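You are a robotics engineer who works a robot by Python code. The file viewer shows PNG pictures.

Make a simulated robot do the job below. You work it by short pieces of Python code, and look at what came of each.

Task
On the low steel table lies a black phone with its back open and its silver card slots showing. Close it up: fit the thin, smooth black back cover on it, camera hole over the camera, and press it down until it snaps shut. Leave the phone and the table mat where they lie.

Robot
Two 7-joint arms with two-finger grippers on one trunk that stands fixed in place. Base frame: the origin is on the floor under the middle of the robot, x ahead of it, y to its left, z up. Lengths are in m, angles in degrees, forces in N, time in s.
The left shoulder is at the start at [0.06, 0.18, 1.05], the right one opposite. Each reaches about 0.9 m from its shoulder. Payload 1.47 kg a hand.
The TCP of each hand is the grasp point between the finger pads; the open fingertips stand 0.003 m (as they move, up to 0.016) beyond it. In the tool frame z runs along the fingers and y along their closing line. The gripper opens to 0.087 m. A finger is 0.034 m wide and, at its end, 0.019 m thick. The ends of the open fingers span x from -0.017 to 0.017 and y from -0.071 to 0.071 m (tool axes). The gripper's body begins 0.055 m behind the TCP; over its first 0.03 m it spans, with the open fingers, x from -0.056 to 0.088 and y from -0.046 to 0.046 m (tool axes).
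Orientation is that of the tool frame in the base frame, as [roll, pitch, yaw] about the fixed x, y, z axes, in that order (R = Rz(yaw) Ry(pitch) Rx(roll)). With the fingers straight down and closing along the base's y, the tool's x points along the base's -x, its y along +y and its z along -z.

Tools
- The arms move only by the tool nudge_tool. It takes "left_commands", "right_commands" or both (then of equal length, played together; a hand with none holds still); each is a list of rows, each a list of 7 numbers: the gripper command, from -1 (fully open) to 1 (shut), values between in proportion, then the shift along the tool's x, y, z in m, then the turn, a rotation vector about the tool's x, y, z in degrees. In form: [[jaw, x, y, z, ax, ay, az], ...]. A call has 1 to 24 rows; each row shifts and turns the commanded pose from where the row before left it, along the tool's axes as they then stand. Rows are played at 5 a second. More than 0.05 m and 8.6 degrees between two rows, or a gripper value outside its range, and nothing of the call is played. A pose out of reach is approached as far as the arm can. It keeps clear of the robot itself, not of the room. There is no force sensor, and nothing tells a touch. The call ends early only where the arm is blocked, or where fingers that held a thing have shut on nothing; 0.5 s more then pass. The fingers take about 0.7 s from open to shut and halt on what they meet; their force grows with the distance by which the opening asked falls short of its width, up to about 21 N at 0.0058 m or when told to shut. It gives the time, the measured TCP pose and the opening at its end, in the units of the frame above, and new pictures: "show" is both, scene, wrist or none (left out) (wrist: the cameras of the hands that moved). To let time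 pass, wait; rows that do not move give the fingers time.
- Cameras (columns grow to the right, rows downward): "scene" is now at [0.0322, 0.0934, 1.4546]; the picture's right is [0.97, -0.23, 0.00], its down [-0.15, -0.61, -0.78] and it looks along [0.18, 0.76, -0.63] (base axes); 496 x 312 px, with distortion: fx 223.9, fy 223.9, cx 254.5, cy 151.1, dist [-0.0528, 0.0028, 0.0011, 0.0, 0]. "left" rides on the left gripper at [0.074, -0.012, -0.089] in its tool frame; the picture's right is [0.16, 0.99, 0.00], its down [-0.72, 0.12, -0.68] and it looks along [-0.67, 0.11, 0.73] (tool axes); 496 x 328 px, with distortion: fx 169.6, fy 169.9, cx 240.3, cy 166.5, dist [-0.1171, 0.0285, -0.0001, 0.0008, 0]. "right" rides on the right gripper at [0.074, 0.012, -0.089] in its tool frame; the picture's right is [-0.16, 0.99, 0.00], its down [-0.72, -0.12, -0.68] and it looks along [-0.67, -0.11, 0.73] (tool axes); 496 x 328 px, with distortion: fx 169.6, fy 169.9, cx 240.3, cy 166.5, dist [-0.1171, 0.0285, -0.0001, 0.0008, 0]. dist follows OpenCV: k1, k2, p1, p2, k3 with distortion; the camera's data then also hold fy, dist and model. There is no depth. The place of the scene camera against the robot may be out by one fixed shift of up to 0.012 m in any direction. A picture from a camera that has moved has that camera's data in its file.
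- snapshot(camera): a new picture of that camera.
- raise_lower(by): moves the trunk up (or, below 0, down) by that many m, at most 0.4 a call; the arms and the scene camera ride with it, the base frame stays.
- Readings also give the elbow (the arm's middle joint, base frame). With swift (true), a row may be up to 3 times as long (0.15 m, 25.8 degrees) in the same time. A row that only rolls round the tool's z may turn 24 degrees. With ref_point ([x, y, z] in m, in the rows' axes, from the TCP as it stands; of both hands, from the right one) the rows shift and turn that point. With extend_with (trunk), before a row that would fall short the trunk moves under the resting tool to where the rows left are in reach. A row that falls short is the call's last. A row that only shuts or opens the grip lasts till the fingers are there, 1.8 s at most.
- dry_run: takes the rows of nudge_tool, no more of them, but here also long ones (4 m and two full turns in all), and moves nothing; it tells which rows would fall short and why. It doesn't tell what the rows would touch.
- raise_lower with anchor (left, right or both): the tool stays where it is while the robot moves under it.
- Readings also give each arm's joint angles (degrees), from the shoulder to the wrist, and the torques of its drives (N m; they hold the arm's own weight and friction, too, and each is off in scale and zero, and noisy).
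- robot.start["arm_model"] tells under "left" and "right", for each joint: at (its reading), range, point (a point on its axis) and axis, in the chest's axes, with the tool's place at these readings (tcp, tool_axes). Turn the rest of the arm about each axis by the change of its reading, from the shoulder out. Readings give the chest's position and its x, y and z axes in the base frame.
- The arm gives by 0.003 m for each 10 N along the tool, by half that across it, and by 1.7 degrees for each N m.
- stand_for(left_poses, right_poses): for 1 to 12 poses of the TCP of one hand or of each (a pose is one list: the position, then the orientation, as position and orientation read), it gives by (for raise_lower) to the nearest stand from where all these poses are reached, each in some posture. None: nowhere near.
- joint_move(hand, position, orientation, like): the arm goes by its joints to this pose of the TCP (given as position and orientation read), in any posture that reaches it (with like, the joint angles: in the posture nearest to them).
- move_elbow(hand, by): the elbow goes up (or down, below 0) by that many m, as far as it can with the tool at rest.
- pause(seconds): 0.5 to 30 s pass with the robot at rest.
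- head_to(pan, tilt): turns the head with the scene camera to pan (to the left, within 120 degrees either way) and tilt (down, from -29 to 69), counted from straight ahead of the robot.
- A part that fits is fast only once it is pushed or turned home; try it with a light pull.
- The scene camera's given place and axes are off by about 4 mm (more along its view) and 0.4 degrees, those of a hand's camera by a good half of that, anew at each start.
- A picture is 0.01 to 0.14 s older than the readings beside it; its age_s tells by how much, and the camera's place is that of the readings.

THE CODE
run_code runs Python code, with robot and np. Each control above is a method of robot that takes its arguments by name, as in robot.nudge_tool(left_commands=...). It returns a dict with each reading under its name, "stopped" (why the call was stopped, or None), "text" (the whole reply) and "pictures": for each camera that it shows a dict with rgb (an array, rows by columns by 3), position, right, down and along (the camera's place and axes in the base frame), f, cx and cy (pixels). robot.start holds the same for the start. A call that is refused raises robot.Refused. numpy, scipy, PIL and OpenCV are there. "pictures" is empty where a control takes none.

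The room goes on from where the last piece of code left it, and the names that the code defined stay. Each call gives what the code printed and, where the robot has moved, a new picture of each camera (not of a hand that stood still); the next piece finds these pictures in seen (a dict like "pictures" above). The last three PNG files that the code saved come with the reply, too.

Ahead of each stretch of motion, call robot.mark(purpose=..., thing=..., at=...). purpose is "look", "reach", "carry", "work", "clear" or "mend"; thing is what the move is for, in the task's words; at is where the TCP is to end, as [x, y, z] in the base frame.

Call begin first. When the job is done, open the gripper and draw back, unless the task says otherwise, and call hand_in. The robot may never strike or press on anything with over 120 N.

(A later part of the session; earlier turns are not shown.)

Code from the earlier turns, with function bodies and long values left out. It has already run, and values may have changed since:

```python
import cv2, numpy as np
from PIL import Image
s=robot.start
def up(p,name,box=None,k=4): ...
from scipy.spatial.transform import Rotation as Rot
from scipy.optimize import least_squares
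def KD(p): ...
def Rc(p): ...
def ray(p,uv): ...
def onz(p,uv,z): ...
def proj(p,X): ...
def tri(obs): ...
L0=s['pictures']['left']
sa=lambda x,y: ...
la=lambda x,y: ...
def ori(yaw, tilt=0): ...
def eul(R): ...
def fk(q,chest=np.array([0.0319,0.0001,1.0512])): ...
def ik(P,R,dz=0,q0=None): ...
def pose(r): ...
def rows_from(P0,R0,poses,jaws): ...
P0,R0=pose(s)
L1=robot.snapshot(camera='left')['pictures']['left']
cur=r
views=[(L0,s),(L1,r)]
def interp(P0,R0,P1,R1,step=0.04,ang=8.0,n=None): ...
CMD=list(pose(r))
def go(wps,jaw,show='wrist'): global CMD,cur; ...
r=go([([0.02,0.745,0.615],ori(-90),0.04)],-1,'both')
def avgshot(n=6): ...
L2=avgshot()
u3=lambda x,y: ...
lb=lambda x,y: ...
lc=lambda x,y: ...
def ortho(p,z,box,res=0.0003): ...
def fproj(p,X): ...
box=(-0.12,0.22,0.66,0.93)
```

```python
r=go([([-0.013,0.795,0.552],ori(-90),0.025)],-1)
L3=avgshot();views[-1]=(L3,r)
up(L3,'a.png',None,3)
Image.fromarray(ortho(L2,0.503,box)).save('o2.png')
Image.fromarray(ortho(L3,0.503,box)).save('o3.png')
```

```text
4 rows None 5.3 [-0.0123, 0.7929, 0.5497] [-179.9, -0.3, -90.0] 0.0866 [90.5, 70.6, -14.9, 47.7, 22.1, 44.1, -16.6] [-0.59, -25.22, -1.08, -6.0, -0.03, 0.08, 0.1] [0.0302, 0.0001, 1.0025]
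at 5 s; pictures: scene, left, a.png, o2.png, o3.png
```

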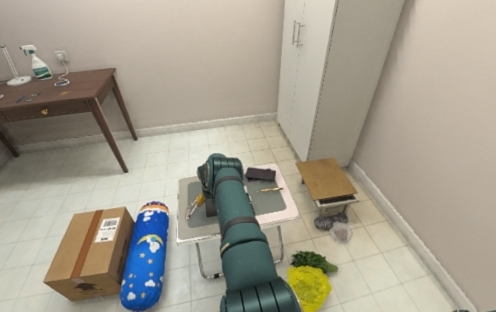

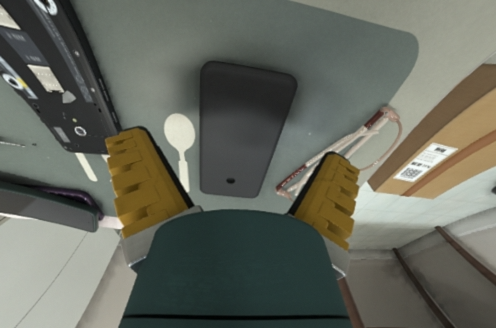

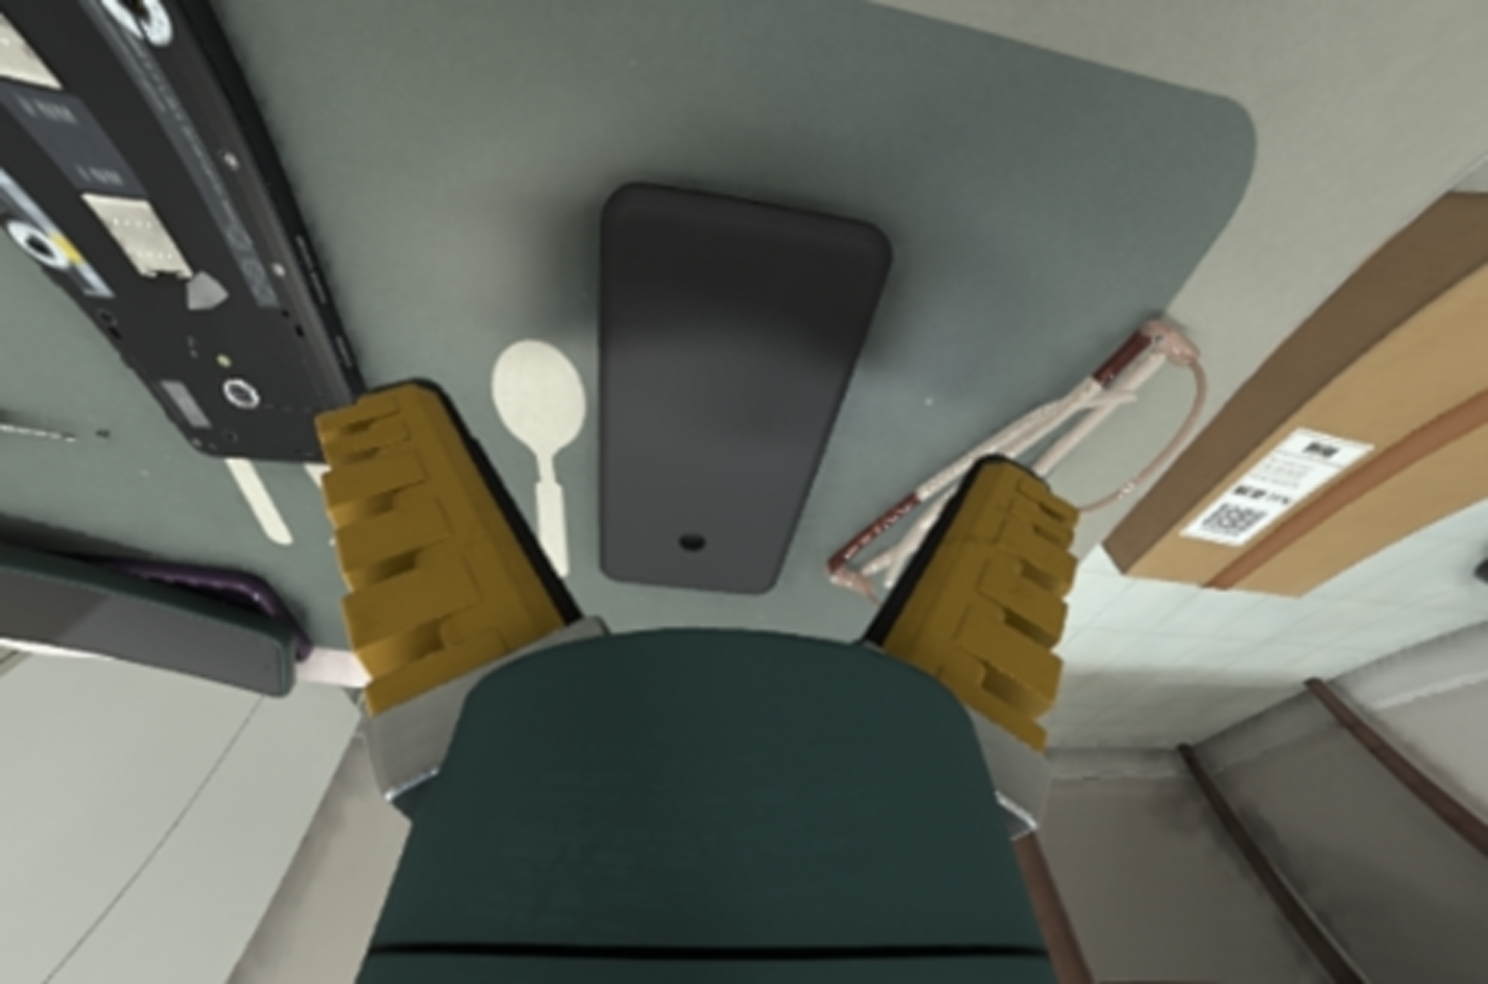

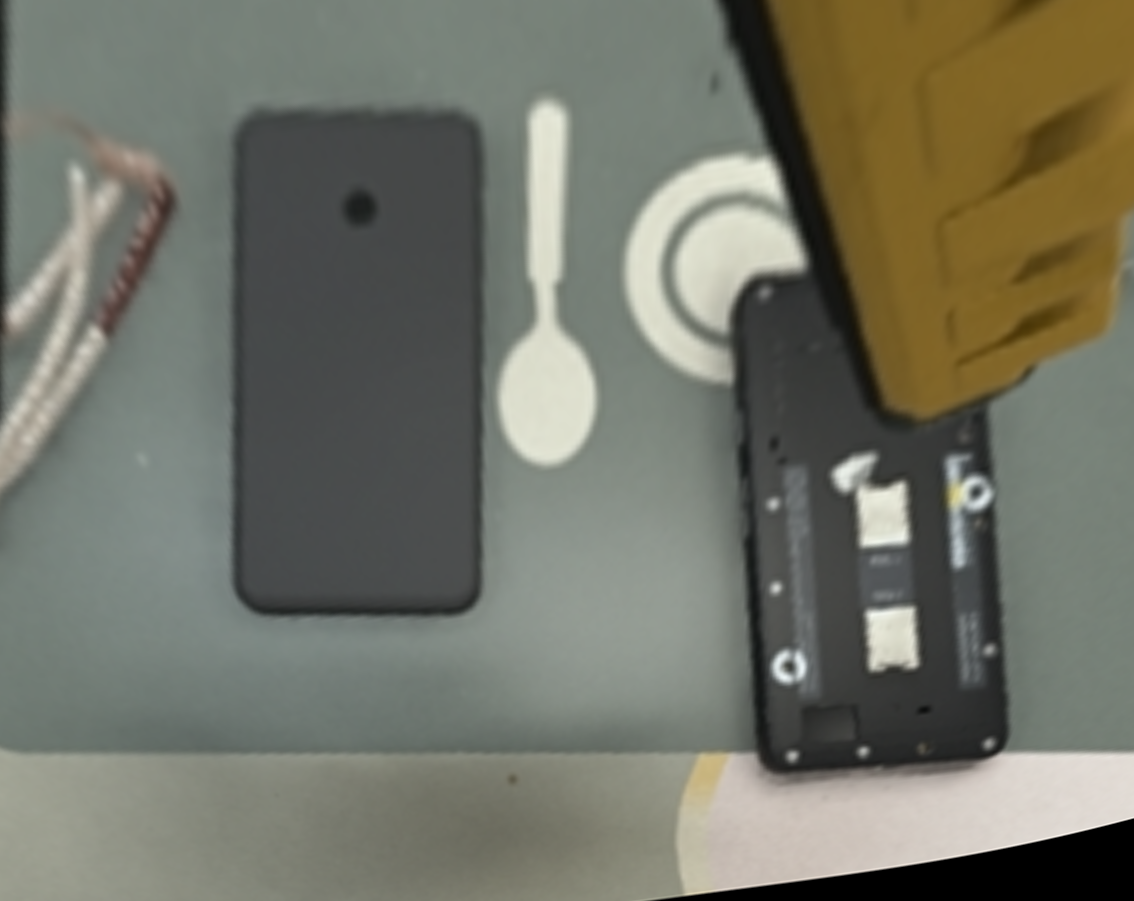

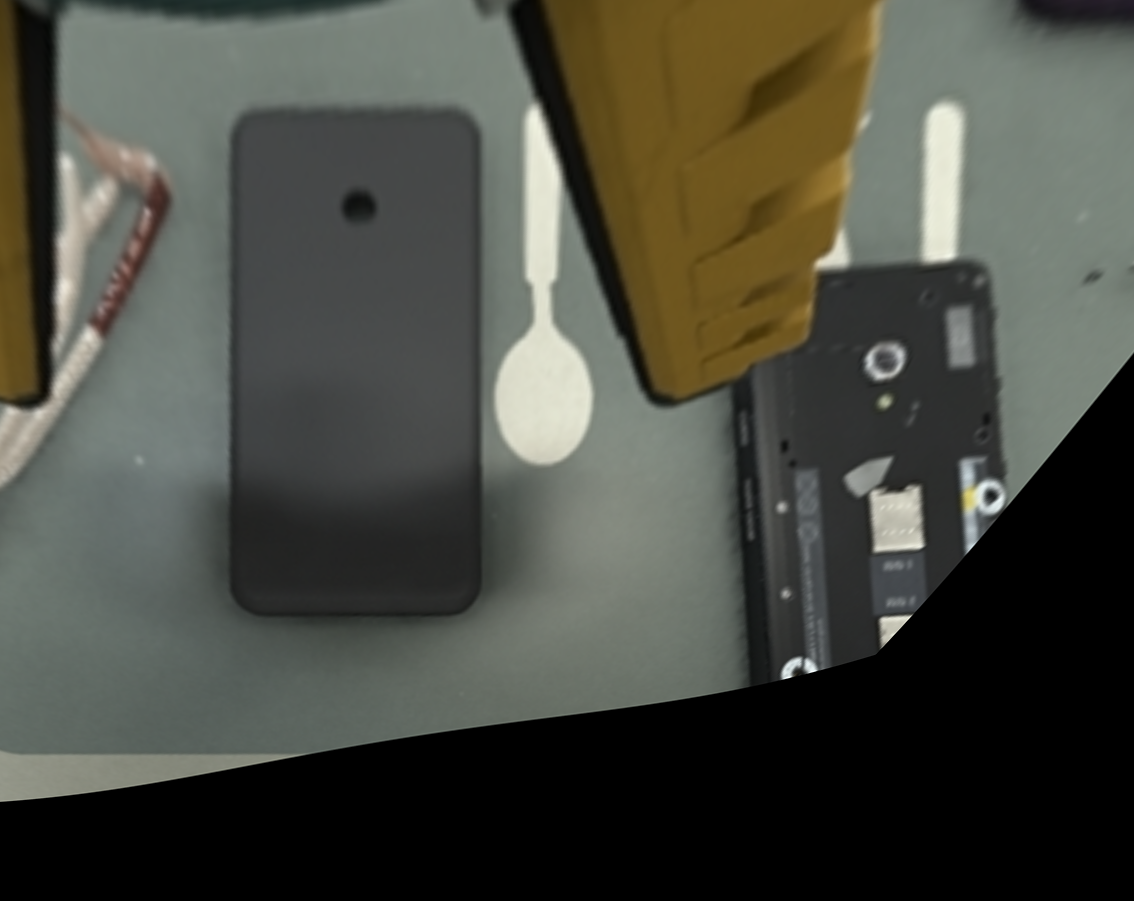

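```python
def gray(im): return cv2.cvtColor(im,cv2.COLOR_RGB2GRAY).astype(np.float32)
def match(pref,p,X,h,m=0.005,res=0.0002):
    hx,hy=h if not np.isscalar(h) else (h,h)
    def patch(q,ax,ay):
        nx,ny=int(round(ax/res)),int(round(ay/res))
        gx,gy=np.meshgrid(np.arange(-nx,nx+1)*res+X[0],np.arange(-ny,ny+1)*res+X[1])
        uv=fproj(q,np.c_[gx.ravel(),gy.ravel(),np.full(gx.size,X[2])]).astype(np.float32).reshape(*gx.shape,2)
        return cv2.GaussianBlur(cv2.remap(gray(q['rgb']),uv[...,0],uv[...,1],cv2.INTER_CUBIC),(0,0),3)
    T=patch(pref,hx,hy);I=patch(p,hx+m,hy+m)
    c=cv2.matchTemplate(I,T,cv2.TM_CCOEFF_NORMED);iy,ix=np.unravel_index(c.argmax(),c.shape)
    d=np.array([ix-(c.shape[1]-1)/2,iy-(c.shape[0]-1)/2],float)
    if 0<ix<c.shape[1]-1 and 0<iy<c.shape[0]-1:
        d[0]+=0.5*(c[iy,ix-1]-c[iy,ix+1])/(c[iy,ix-1]-2*c[iy,ix]+c[iy,ix+1]);d[1]+=0.5*(c[iy-1,ix]-c[iy+1,ix])/(c[iy-1,ix]-2*c[iy,ix]+c[iy+1,ix])
    return fproj(p,np.array(X)+np.r_[d*res,0])[0],c.max()
def o2w(p,x,y,z,z0=0.503):
    X=np.array([box[0]+x*0.0003,box[3]-y*0.0003,z0]);o=p['position'];return o+(X-o)*(z-o[2])/(z0-o[2])
F={ # name:(ref view, X, half, views, group)
'bowl':(2,o2w(L2,547,400,0.501),(0.017,0.023),[0,1,3],'m'),
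'neck':(2,o2w(L2,546,290,0.501),(0.009,0.011),[0,1,3],'m'),
'send':(2,o2w(L2,548,110,0.501),0.010,[0,1],'m'),
'plate':(2,o2w(L2,680,215,0.501),0.014,[0,1],'m'),
'knife':(3,o2w(L3,944,115,0.501),0.010,[0,1],'m'),
'speck':(3,o2w(L3,139,461,0.501),0.004,[2],'m'),
'dot':(2,o2w(L2,512,778,0.501),0.004,[0,1],'m'),
'yel':(2,o2w(L2,710,760,0.501),0.010,[0,1],'m'),
'corner':(2,onz(L2,u3(1085,272),0.501)[0],0.014,[3],'m'),
'spot':(3,o2w(L3,1093,276,0.501),0.005,[0],'m'),
'hole':(3,o2w(L3,359,207,0.505),0.009,[0,1,2],'c'),
'sim1':(2,o2w(L2,883,515,0.51),0.012,[0,1,3],'p'),
'sim2':(2,o2w(L2,892,638,0.51),0.013,[0,1],'p'),
'ringR':(2,o2w(L2,975,493,0.51),0.006,[0,1,3],'p'),
'ringL':(2,o2w(L2,789,666,0.51),0.007,[0,1],'p'),
's1':(2,o2w(L2,773,504,0.51),0.004,[0,1,3],'p'),
's2':(2,o2w(L2,776,588,0.51),0.004,[0,1,3],'p'),
's3':(2,o2w(L2,792,756,0.51),0.003,[0,1],'p'),
's4':(2,o2w(L2,989,744,0.51),0.003,[0,1],'p'),
'cam':(3,o2w(L3,884,361,0.51),0.009,[0,1],'p'),
}
OBS=[]
def addobs(n,vs=None,X=None):
    ref,X0,h,v0,g=F[n]
    if X is None: X=X0
    if vs is None: vs=v0; OBS.append((n,ref,fproj(views[ref][0],X)[0]))
    for v in vs:
        uv,c=match(views[ref][0],views[v][0],X,h)
        if c>0.7: OBS.append((n,v,uv))
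        else: print('drop',n,v,c)
for n in F: addobs(n)
def corr(v,mount,noise=np.zeros(6)):
    p,r=views[v];P,R=pose(r);q=dict(p)
    dR=Rot.from_rotvec(R.apply(mount[3:])+noise[3:])
    q['position']=p['position']+R.apply(mount[:3])+noise[:3]
    for k in('right','down','along'):q[k]=dR.apply(p[k])
    return q
def BA(verbose=True):
    names=list(F);nv=len(views)
    x0=np.r_[np.zeros(6+6*nv),0.501,np.concatenate([F[n][1] for n in names])]
    def f(x):
        cams=[corr(v,x[:6],x[6+6*v:12+6*v]) for v in range(nv)]
        zm=x[6+6*nv];X=dict(zip(names,x[7+6*nv:].reshape(-1,3)))
        res=[(fproj(cams[v],X[n])[0]-uv)/0.2 for n,v,uv in OBS]
        res+=[x[:3]/0.0015,x[3:6]/np.radians(0.2)]
        for v in range(nv): res+=[x[6+6*v:9+6*v]/0.0003,x[9+6*v:12+6*v]/np.radians(0.05)]
        res+=[[(X[n][2]-zm)/0.0001] for n in names if F[n][4]=='m']
        return np.concatenate(res)
    o=least_squares(f,x0,x_scale=0.001,loss='soft_l1');x=o.x
    sd=np.sqrt(np.diag(np.linalg.inv(o.jac.T@o.jac)))
    print('mount',x[:3]*1000,np.degrees(x[3:6]),'sd',sd[:3]*1000,np.degrees(sd[3:6]),'zmat',x[6+6*nv],sd[6+6*nv],'rms px',np.sqrt(np.mean(o.fun[:2*len(OBS)]**2))*0.2)
    X=dict(zip(names,x[7+6*nv:].reshape(-1,3)))
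    if verbose:
        for n in names: print(n,X[n])
        for v in range(nv): print(v,x[6+6*v:9+6*v]*1000,np.degrees(x[9+6*v:12+6*v]))
    return x[:6],[corr(v,x[:6],x[6+6*v:12+6*v]) for v in range(nv)],X,x[6+6*nv]
mount,cams,XX,zm=BA()
def gam(p,g=0.55):
    q=dict(p);q['rgb']=(255*(p['rgb']/255.)**g).astype(np.uint8);return q
up(gam(L3),'a.png',(90,50,370,220),5)
```

```text
mount [ 1.1581  2.7468 -0.0167] [-0.0347 -0.0535 -0.1114] sd [0.6495 0.7195 1.5001] [0.088  0.0937 0.2254] zmat 0.5024808338994737 0.001760295673137451 rms px 0.06978917709175743
bowl [0.0406 0.8097 0.5025]
neck [0.0401 0.8427 0.5025]
send [0.0406 0.8969 0.5025]
plate [0.0805 0.8652 0.5025]
knife [0.1609 0.8956 0.5025]
speck [-0.0813  0.7909  0.5025]
dot [0.0305 0.6956 0.5025]
yel [0.0898 0.701  0.5025]
corner [-0.1249  0.7056  0.5025]
spot [0.2058 0.8472 0.5025]
hole [-0.0149  0.8634  0.5064]
sim1 [0.1367 0.77   0.5118]
sim2 [0.1399 0.7351 0.5108]
ringR [0.1638 0.7769 0.5109]
ringL [0.1105 0.7272 0.5101]
s1 [0.1058 0.7742 0.51  ]
s2 [0.1066 0.7495 0.5105]
s3 [0.1111 0.701  0.5109]
s4 [0.1678 0.7045 0.511 ]
cam [0.1332 0.8147 0.5115]
0 [-0.4442  0.0246  0.0758] [0.0206 0.0618 0.0159]
1 [ 0.494   0.0205 -0.1619] [-0.0261 -0.051  -0.032 ]
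2 [-0.2104 -0.1933  0.2251] [-0.0001  0.026   0.0213]
3 [ 0.1966  0.1277 -0.1195] [ 0.0064 -0.0178 -0.0017]
at 5 s; pictures: a.png
```

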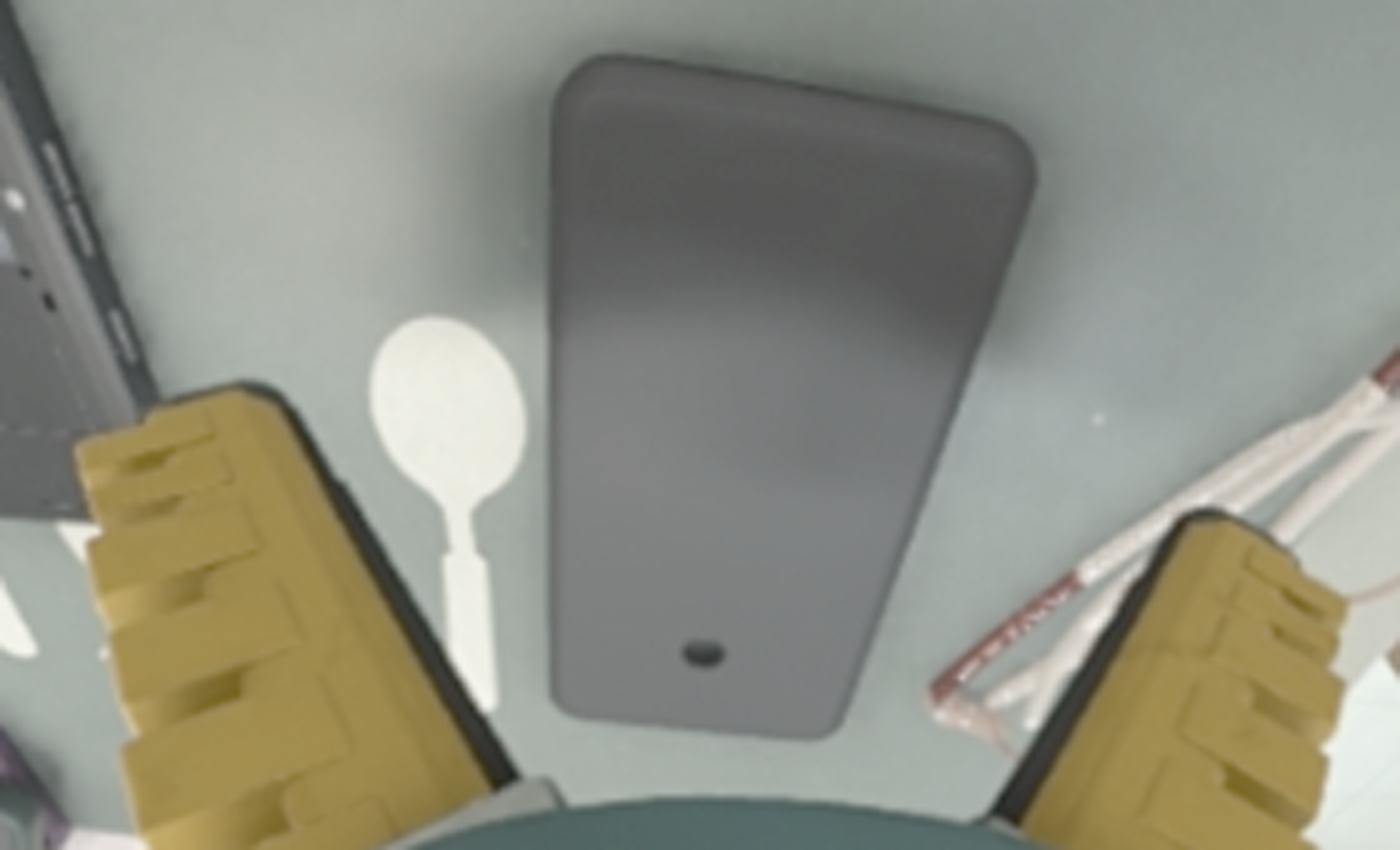

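```python
def toolcam(v,mount):
    q=corr(v,mount);P,R=pose(views[v][1]);q['position']=R.inv().apply(q['position']-P)
    for k in('right','down','along'):q[k]=R.inv().apply(q[k])
    return q
T=toolcam(3,mount);print(T['position'],toolcam(3,mount*0)['position'])
# side-on rectification of each pad's inner plane
def planey(T,y,res=0.0001):
    X,Z=np.meshgrid(np.arange(-0.03,0.03,res),np.arange(-0.05,0.02,res))
    uv=fproj(T,np.c_[X.ravel(),np.full(X.size,y),Z.ravel()]).astype(np.float32).reshape(*X.shape,2)
    im=cv2.remap(gam(T)['rgb'],uv[...,0],uv[...,1],cv2.INTER_CUBIC)
    cv2.line(im,(300,0),(300,699),(255,0,0),1);cv2.line(im,(0,500),(599,500),(255,0,0),1);cv2.line(im,(0,530),(599,530),(0,0,255),1)
    for x in(130,470):cv2.line(im,(x,0),(x,699),(0,255,0),1)
    return im
Image.fromarray(np.hstack([planey(T,-0.0433),planey(T,0.0433)])).save('a.png')
Image.fromarray(ortho(gam(cams[3]),zm+0.001,(-0.10,0.07,0.72,0.91),0.0002)).save('b.png')
```

```text
[ 0.0741 -0.0089 -0.0895] [ 0.073  -0.0117 -0.0895]
at 5 s; pictures: a.png, b.png
```

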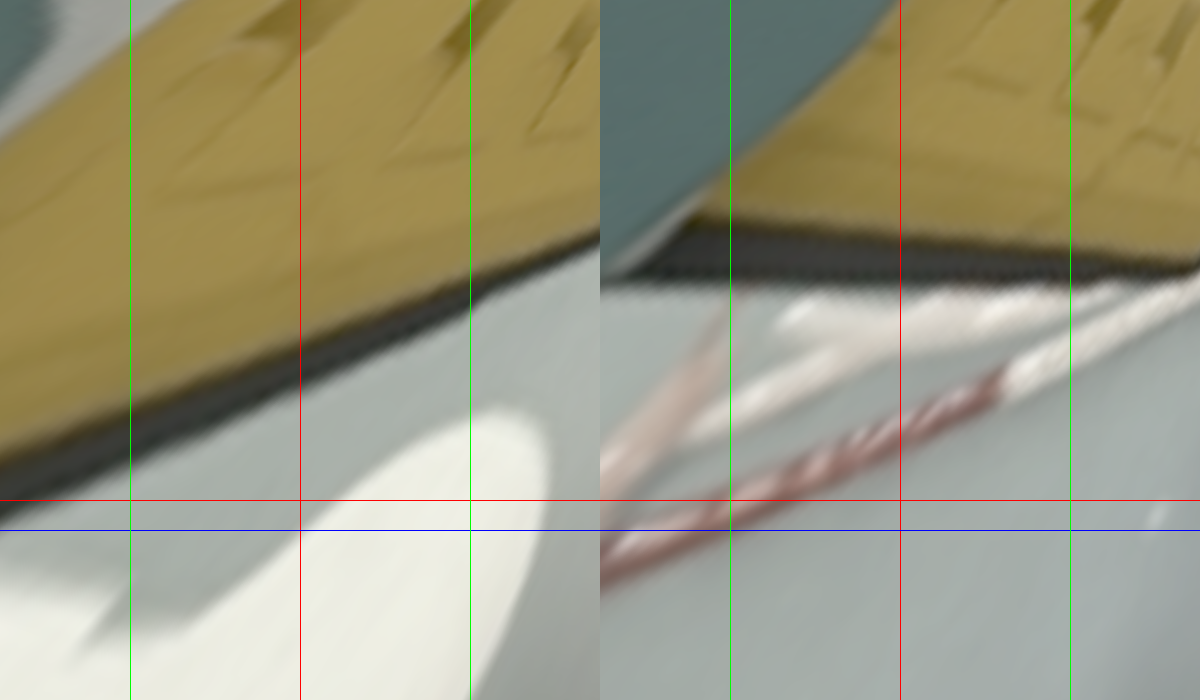

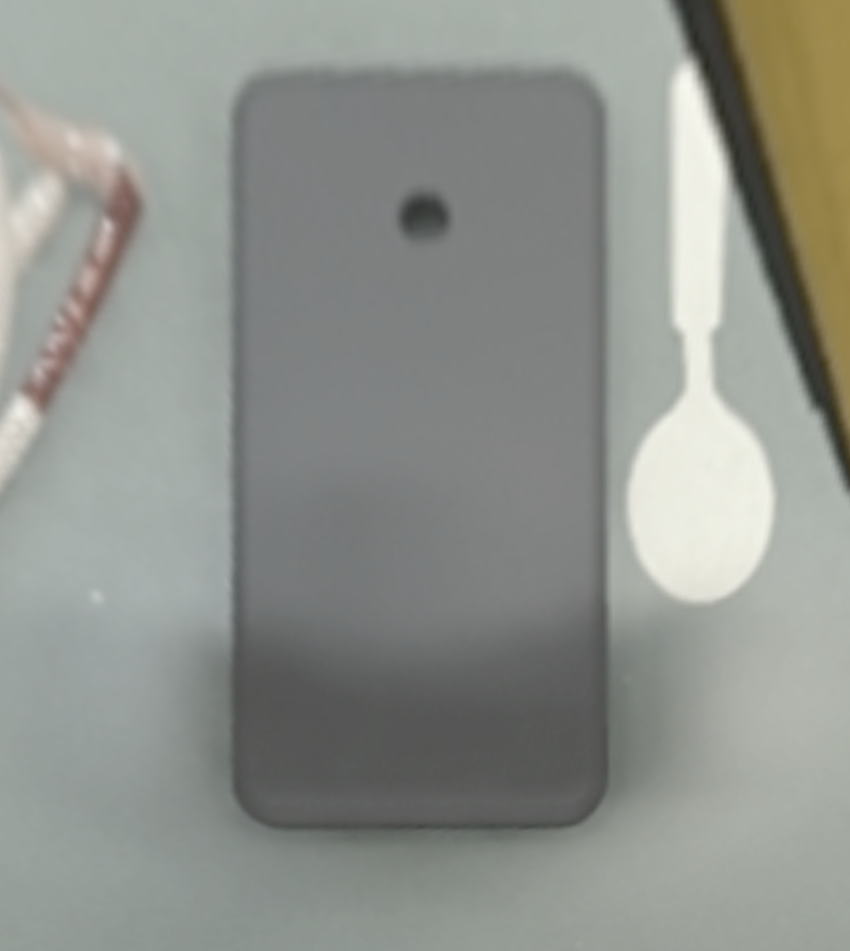

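```python
u5=lambda x,y:(90+(x+.5)/5-.5,50+(y+.5)/5-.5)
for m in (mount,mount*0):
    T=toolcam(3,m)
    for n,a,b in [('tip',(245,381),(1212,508)),('tipin',(288,398),(1180,520)),('outer1',(150,407),(1295,555)),('outer2',(76,445),(1347,603)),('padbase',(517,778),(1008,810))]:
        print(n,onz(T,[u5(*a),u5(*b)],0.003).ravel())
T=toolcam(3,mount)
def planex(T,x,res=0.00015):
    Y,Z=np.meshgrid(np.arange(-0.09,0.09,res),np.arange(-0.06,0.03,res))
    uv=fproj(T,np.c_[np.full(Y.size,x),Y.ravel(),Z.ravel()]).astype(np.float32).reshape(*Y.shape,2)
    im=cv2.remap(gam(T)['rgb'],uv[...,0],uv[...,1],cv2.INTER_CUBIC)
    for y in(-0.071,-0.0433,0,0.0433,0.071):c=int((y+.09)/res);cv2.line(im,(c,0),(c,699),(0,255,0),1)
    for z in(0,0.003,0.016):c=int((z+.06)/res);cv2.line(im,(0,c),(1199,c),(255,0,0),1)
    return im
Image.fromarray(np.vstack([planex(T,0.008),planex(T,0.017)])).save('a.png')
```

```text
tip [ 0.0138 -0.0643  0.003   0.0142  0.0669  0.003 ]
tipin [ 0.0119 -0.059   0.003   0.0113  0.0633  0.003 ]
outer1 [ 0.0081 -0.0785  0.003   0.0082  0.0849  0.003 ]
outer2 [ 0.0004 -0.0916  0.003   0.0003  0.1001  0.003 ]
padbase [-0.0681 -0.0319  0.003  -0.0642  0.0659  0.003 ]
tip [ 0.0128 -0.0672  0.003   0.013   0.0639  0.003 ]
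tipin [ 0.011  -0.0619  0.003   0.0102  0.0603  0.003 ]
outer1 [ 0.0072 -0.0814  0.003   0.007   0.0818  0.003 ]
outer2 [-0.0005 -0.0945  0.003  -0.0008  0.097   0.003 ]
padbase [-0.0689 -0.0349  0.003  -0.0651  0.0627  0.003 ]
at 5 s; pictures: a.png
```

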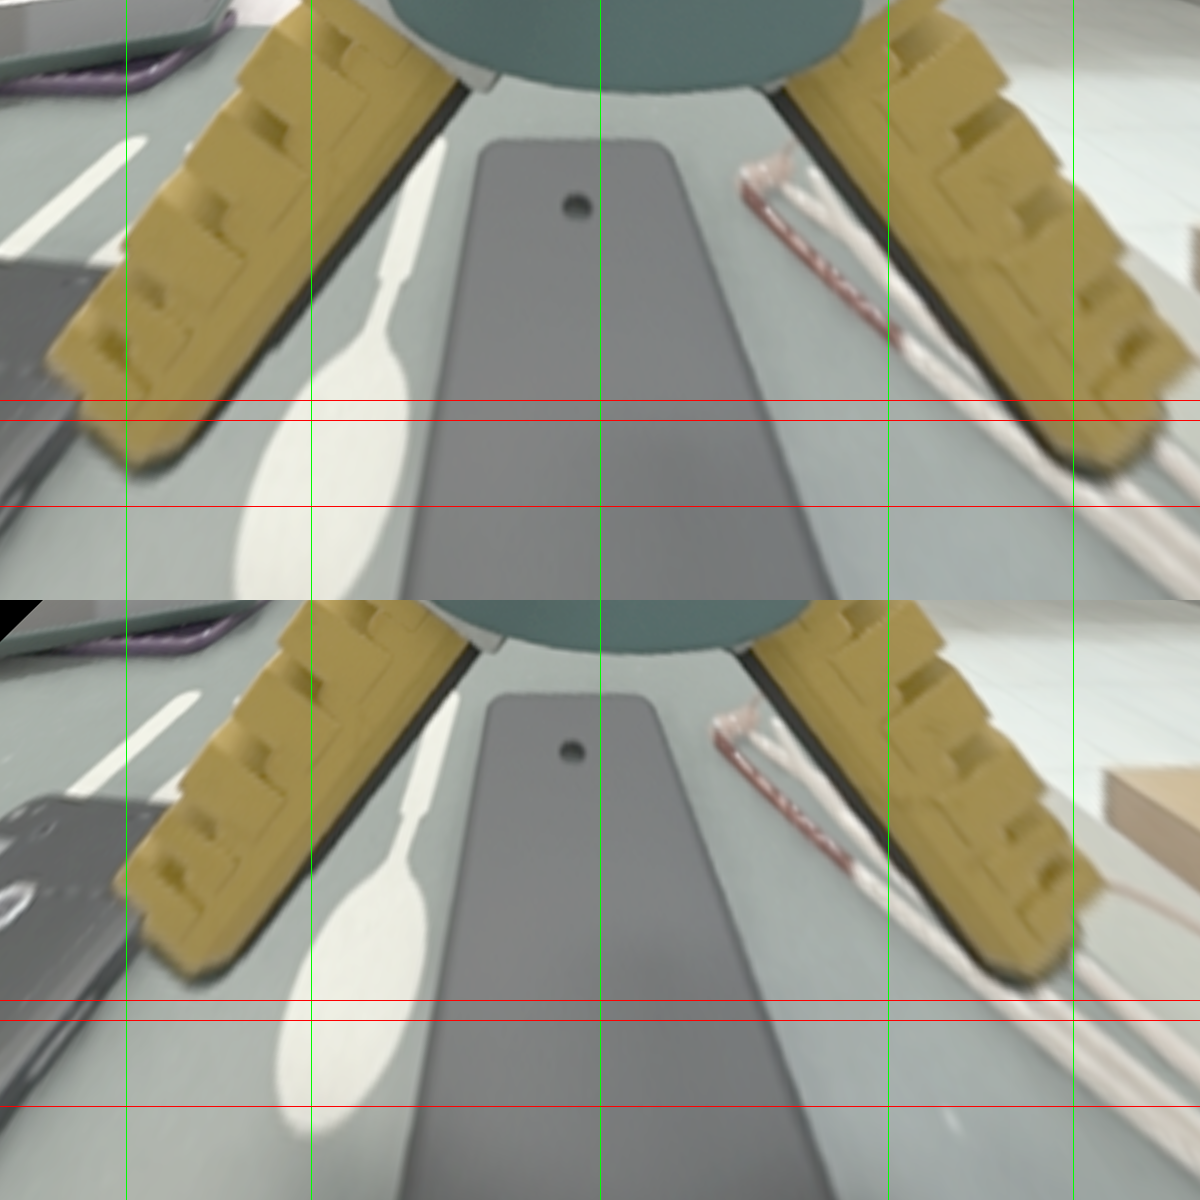

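```python
for v in range(len(views)):
    T=toolcam(v,mount*0);print(T['position'],T['along'],T['right'])
robot.mark(purpose="reach",thing="back cover",at=[-0.0145,0.803,0.515])
CMD=[pose(cur)[0],CMD[1]]
r=go([([-0.0145,0.803,0.530],ori(-90),0.008)],lambda n:list(np.linspace(-1,-0.5,n+1)[1:]))
L4=avgshot();views[-1]=(L4,r)
up(gam(L4),'b.png',None,3)
m2=np.array([0.001,0.0012,0,0,0,0])
T=toolcam(4,m2);print(T['position'])
Image.fromarray(np.vstack([planex(T,0.014),planex(T,0.017)])).save('a.png')
```

```text
[ 0.0716 -0.0123 -0.09  ] [-0.6727  0.107   0.7321] [0.1582 0.9874 0.001 ]
[ 0.0728 -0.0143 -0.0901] [-0.6711  0.1084  0.7334] [ 0.1584  0.9874 -0.001 ]
[ 0.0734 -0.0122 -0.089 ] [-0.6704  0.109   0.7339] [ 0.1574  0.9876 -0.0028]
[ 0.073  -0.0117 -0.0895] [-0.6714  0.1084  0.7331] [ 0.1578  0.9875 -0.0014]
3 rows None 6.3 [-0.0135, 0.8025, 0.531] [-179.9, -0.2, -90.0] 0.0665 [91.6, 76.8, -15.5, 36.8, 21.7, 48.4, -14.4] [0.41, -25.35, -1.14, -6.91, -0.12, 0.21, 0.16] [0.0301, 0.0001, 1.0025]
[ 0.0731 -0.0096 -0.0886]
at 6 s; pictures: scene, left, b.png, a.png
```

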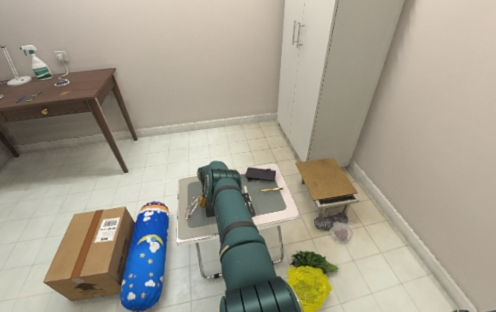

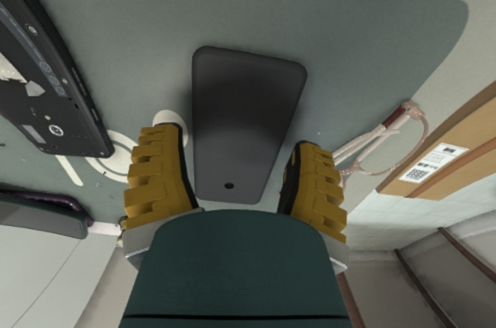

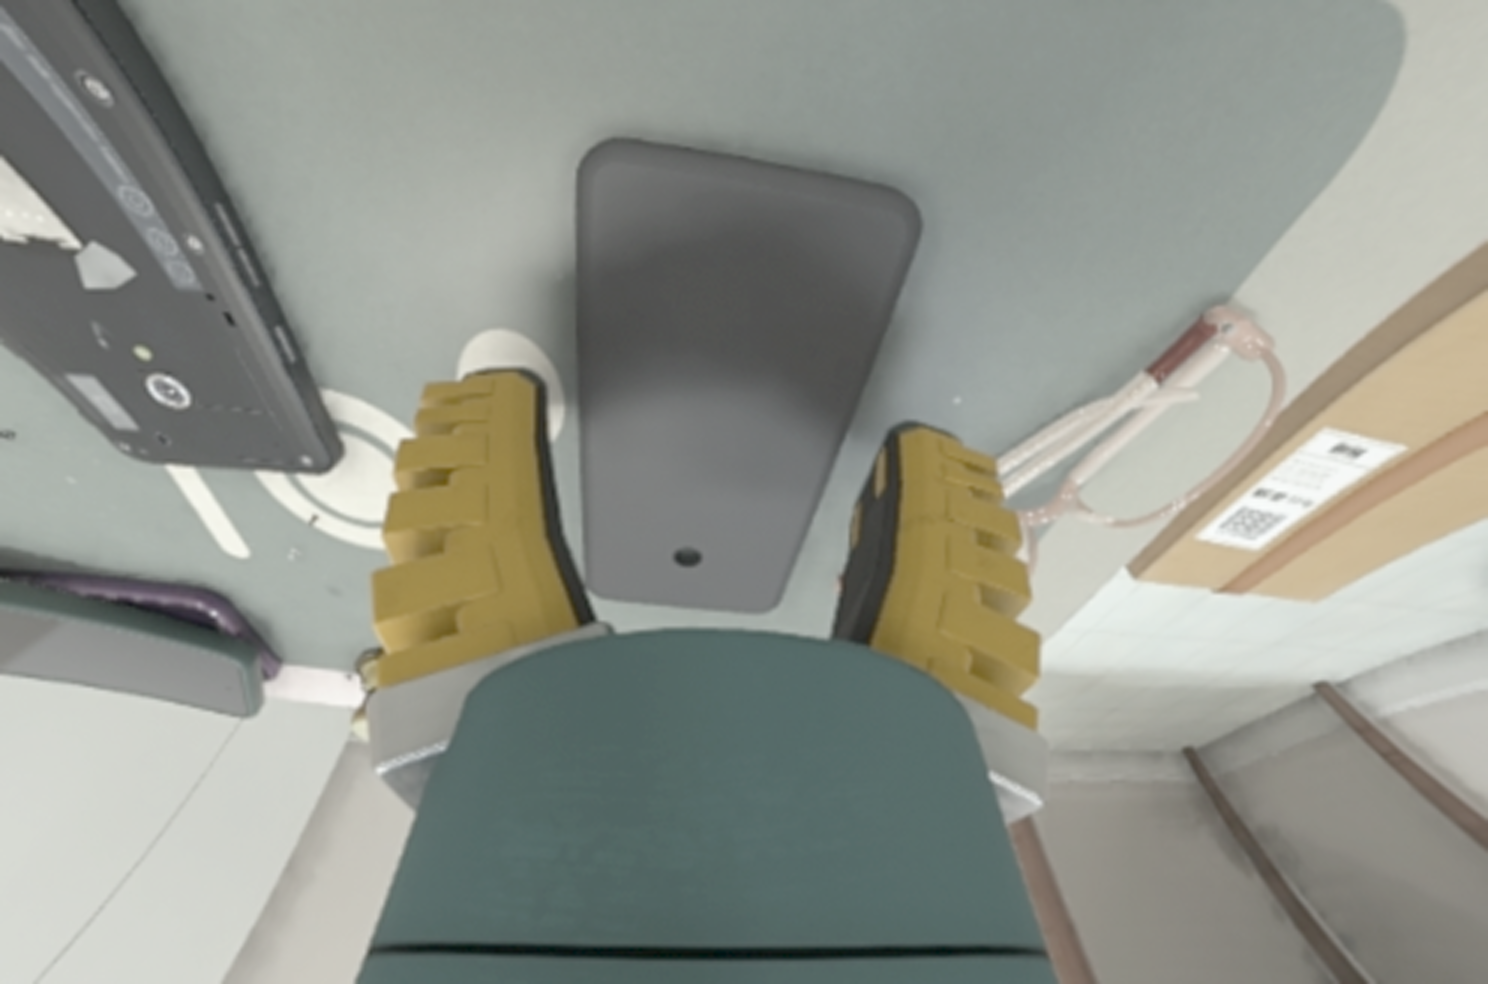

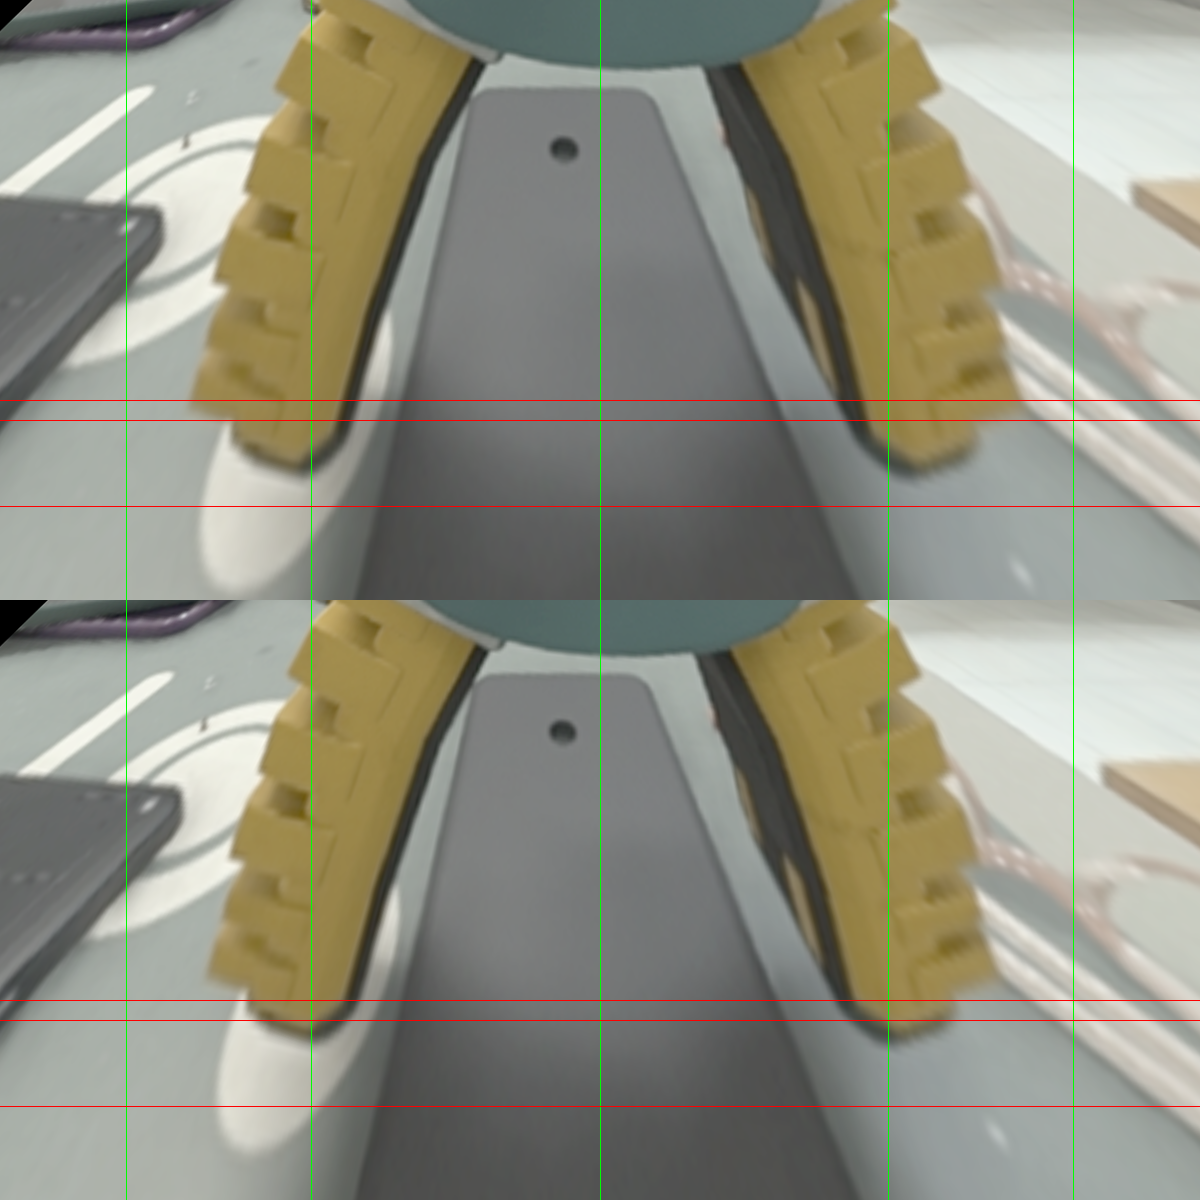

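```python
Rm=np.mean([Rc(toolcam(v,np.zeros(6))) for v in range(len(views))],0);Rm=Rot.from_matrix(Rm)
CT=np.array([0.0737,-0.012,-0.0892])
def cpose(p):
    R=Rot.from_matrix(Rc(p))*Rm.inv();return p['position']-R.apply(CT),R
for p,r in views:
    P,R=cpose(p);pf,rf=fk(r['left_joint angles'],np.array(r['chest position']))
    print(P,R.as_euler('xyz',degrees=True).round(2),r['left_position'],r['left_orientation'],pf)
def corr(v,mount,noise=np.zeros(6)):
    p=views[v][0] if isinstance(v,int) else v
    P,R=cpose(p);q=dict(p)
    dR=Rot.from_rotvec(R.apply(mount[3:])+noise[3:])
    q['position']=p['position']+R.apply(mount[:3])+noise[:3]
    for k in('right','down','along'):q[k]=dR.apply(p[k])
    return q
def toolcam(v,mount):
    p=views[v][0] if isinstance(v,int) else v
    q=corr(v,mount);P,R=cpose(p);q['position']=R.inv().apply(q['position']-P)
    for k in('right','down','along'):q[k]=R.inv().apply(q[k])
    return q
for n in ('knife','speck','corner','spot','hole','s1','s2','cam'): addobs(n,[4])
mount,cams,XX,zm=BA()
Image.fromarray(ortho(gam(cams[4]),zm+0.001,(-0.10,0.07,0.72,0.91),0.0002)).save('b.png')
up(gam(L4),'a.png',(130,110,350,220),6)
```

```text
[0.0703 0.5815 0.7582] [-179.9     0.1  -179.98] [0.068, 0.5819, 0.7573] [-180.0, 0.0, 180.0] [0.0697 0.5826 0.7595]
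[0.0687 0.5808 0.7094] [-180.     -0.02 -179.97] [0.0678, 0.5831, 0.7085] [-180.0, 0.0, 180.0] [0.0679 0.5826 0.7103]
[0.0202 0.7443 0.6145] [-179.79   -0.28  -89.83] [0.0201, 0.7441, 0.6148] [-179.7, -0.2, -89.8] [0.0204 0.7434 0.6161]
[-0.0127  0.7936  0.55  ] [-179.92   -0.3   -90.01] [-0.0123, 0.7929, 0.5497] [-179.9, -0.3, -90.0] [-0.0123  0.7933  0.5512]
[-0.0147  0.8041  0.5304] [-179.88   -0.2   -90.01] [-0.0135, 0.8025, 0.531] [-179.9, -0.2, -90.0] [-0.0143  0.8042  0.5327]
drop corner 4 -0.21551946
drop spot 4 0.2648764
mount [ 0.7527  2.4478 -0.0083] [-0.0339 -0.0322 -0.1274] sd [0.6589 0.8013 1.5   ] [0.0852 0.0924 0.2298] zmat 0.5014488852103223 0.0019528017592505918 rms px 0.07191620726577418
bowl [0.041  0.8102 0.5014]
neck [0.0405 0.8432 0.5014]
send [0.0409 0.8977 0.5014]
plate [0.081  0.8659 0.5014]
knife [0.1616 0.8964 0.5014]
speck [-0.0813  0.7912  0.5014]
dot [0.0309 0.6957 0.5015]
yel [0.0905 0.7011 0.5014]
corner [-0.1251  0.7056  0.5015]
spot [0.2067 0.8478 0.5014]
hole [-0.0147  0.8643  0.505 ]
sim1 [0.1375 0.7704 0.5108]
sim2 [0.1406 0.7353 0.5099]
ringR [0.1646 0.7773 0.5099]
ringL [0.1111 0.7274 0.5092]
s1 [0.1063 0.7745 0.5092]
s2 [0.1073 0.7498 0.5094]
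s3 [0.1118 0.7011 0.51  ]
s4 [0.1685 0.7046 0.5103]
cam [0.134  0.8153 0.5104]
0 [-0.4228  0.0236  0.1124] [0.0253 0.0507 0.0209]
1 [ 0.4923  0.0159 -0.171 ] [-0.0307 -0.0607 -0.0266]
2 [-0.1539 -0.4975  0.025 ] [-0.018   0.0205  0.0194]
3 [ 0.1673 -0.0506 -0.6079] [-0.0096 -0.017   0.0026]
4 [-0.0207  0.5897  1.0031] [ 0.0291  0.0028 -0.01  ]
at 6 s; pictures: b.png, a.png
```

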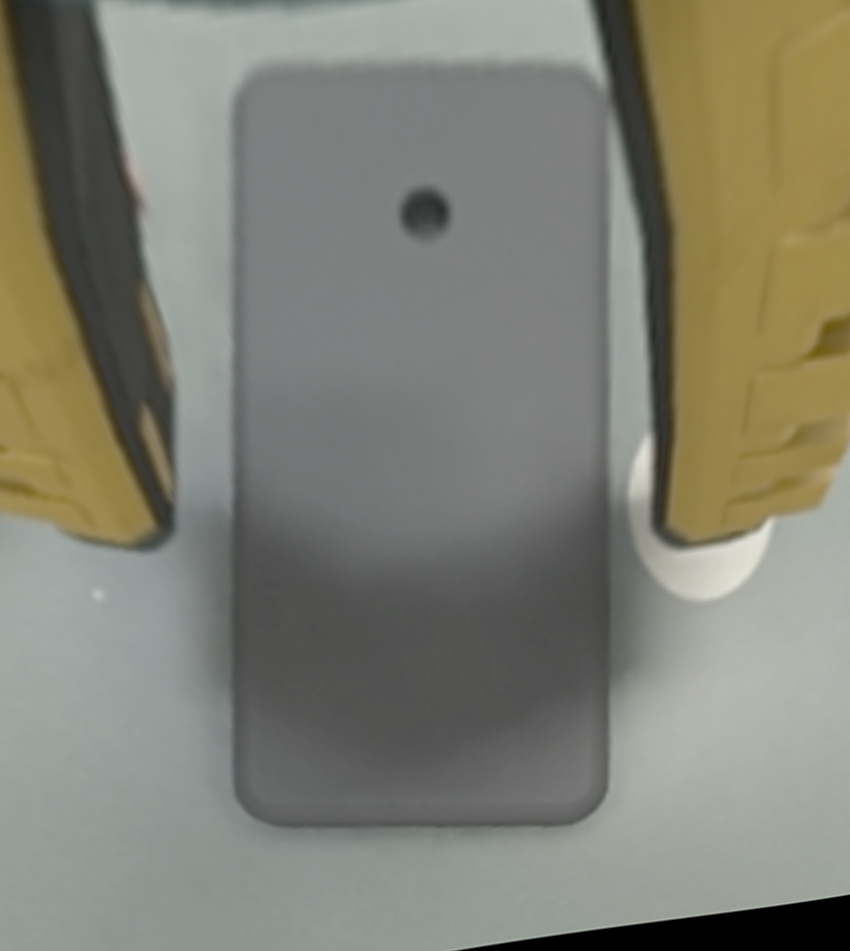

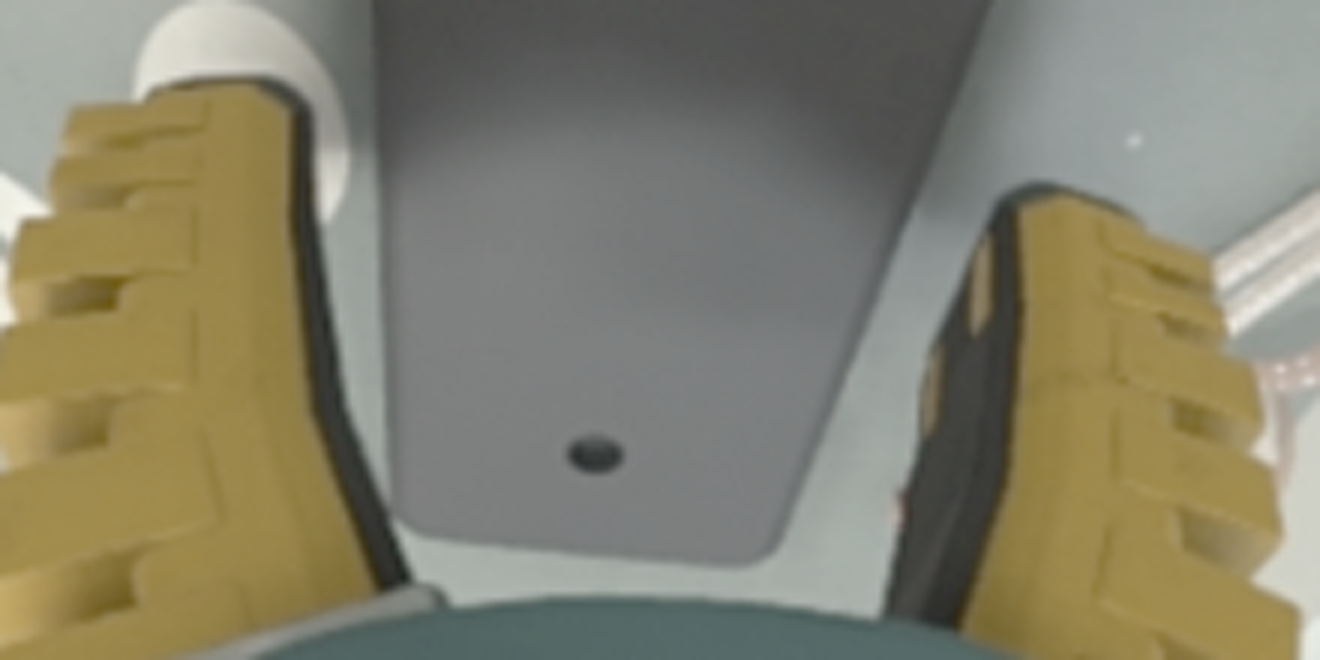

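```python
CMD=[np.array([-0.0143,0.804,0.5314]),CMD[1]]
r=go([([-0.015,0.804,0.5160],ori(-90),0.005)],-0.5)
L5=avgshot();views[-1]=(L5,r)
def rep():
    p,r=views[-1];P,R=cpose(p);pf,rf=fk(r['left_joint angles'],np.array(r['chest position']))
    print('cam',P,R.as_euler('xyz',degrees=True).round(2),'fk',pf-[0,0,0.0013],'cmd',CMD[0])
rep()
up(gam(L5),'a.png',(110,20,370,220),5)
q=robot.snapshot(camera='left');print(q['text'])
```

```text
4 rows None 7.5 [-0.0148, 0.8039, 0.5165] [-179.9, -0.2, -90.0] 0.0665 [92.2, 80.5, -15.7, 31.4, 21.5, 49.9, -13.4] [0.6, -25.2, -1.16, -6.4, -0.21, 0.26, 0.19] [0.0301, 0.0002, 1.0025]
cam [-0.0142  0.8041  0.5165] [-179.9    -0.21  -90.  ] fk [-0.0148  0.8041  0.5159] cmd [-0.015  0.804  0.516]
taken
at 7 s; pictures: scene, left, a.png
```

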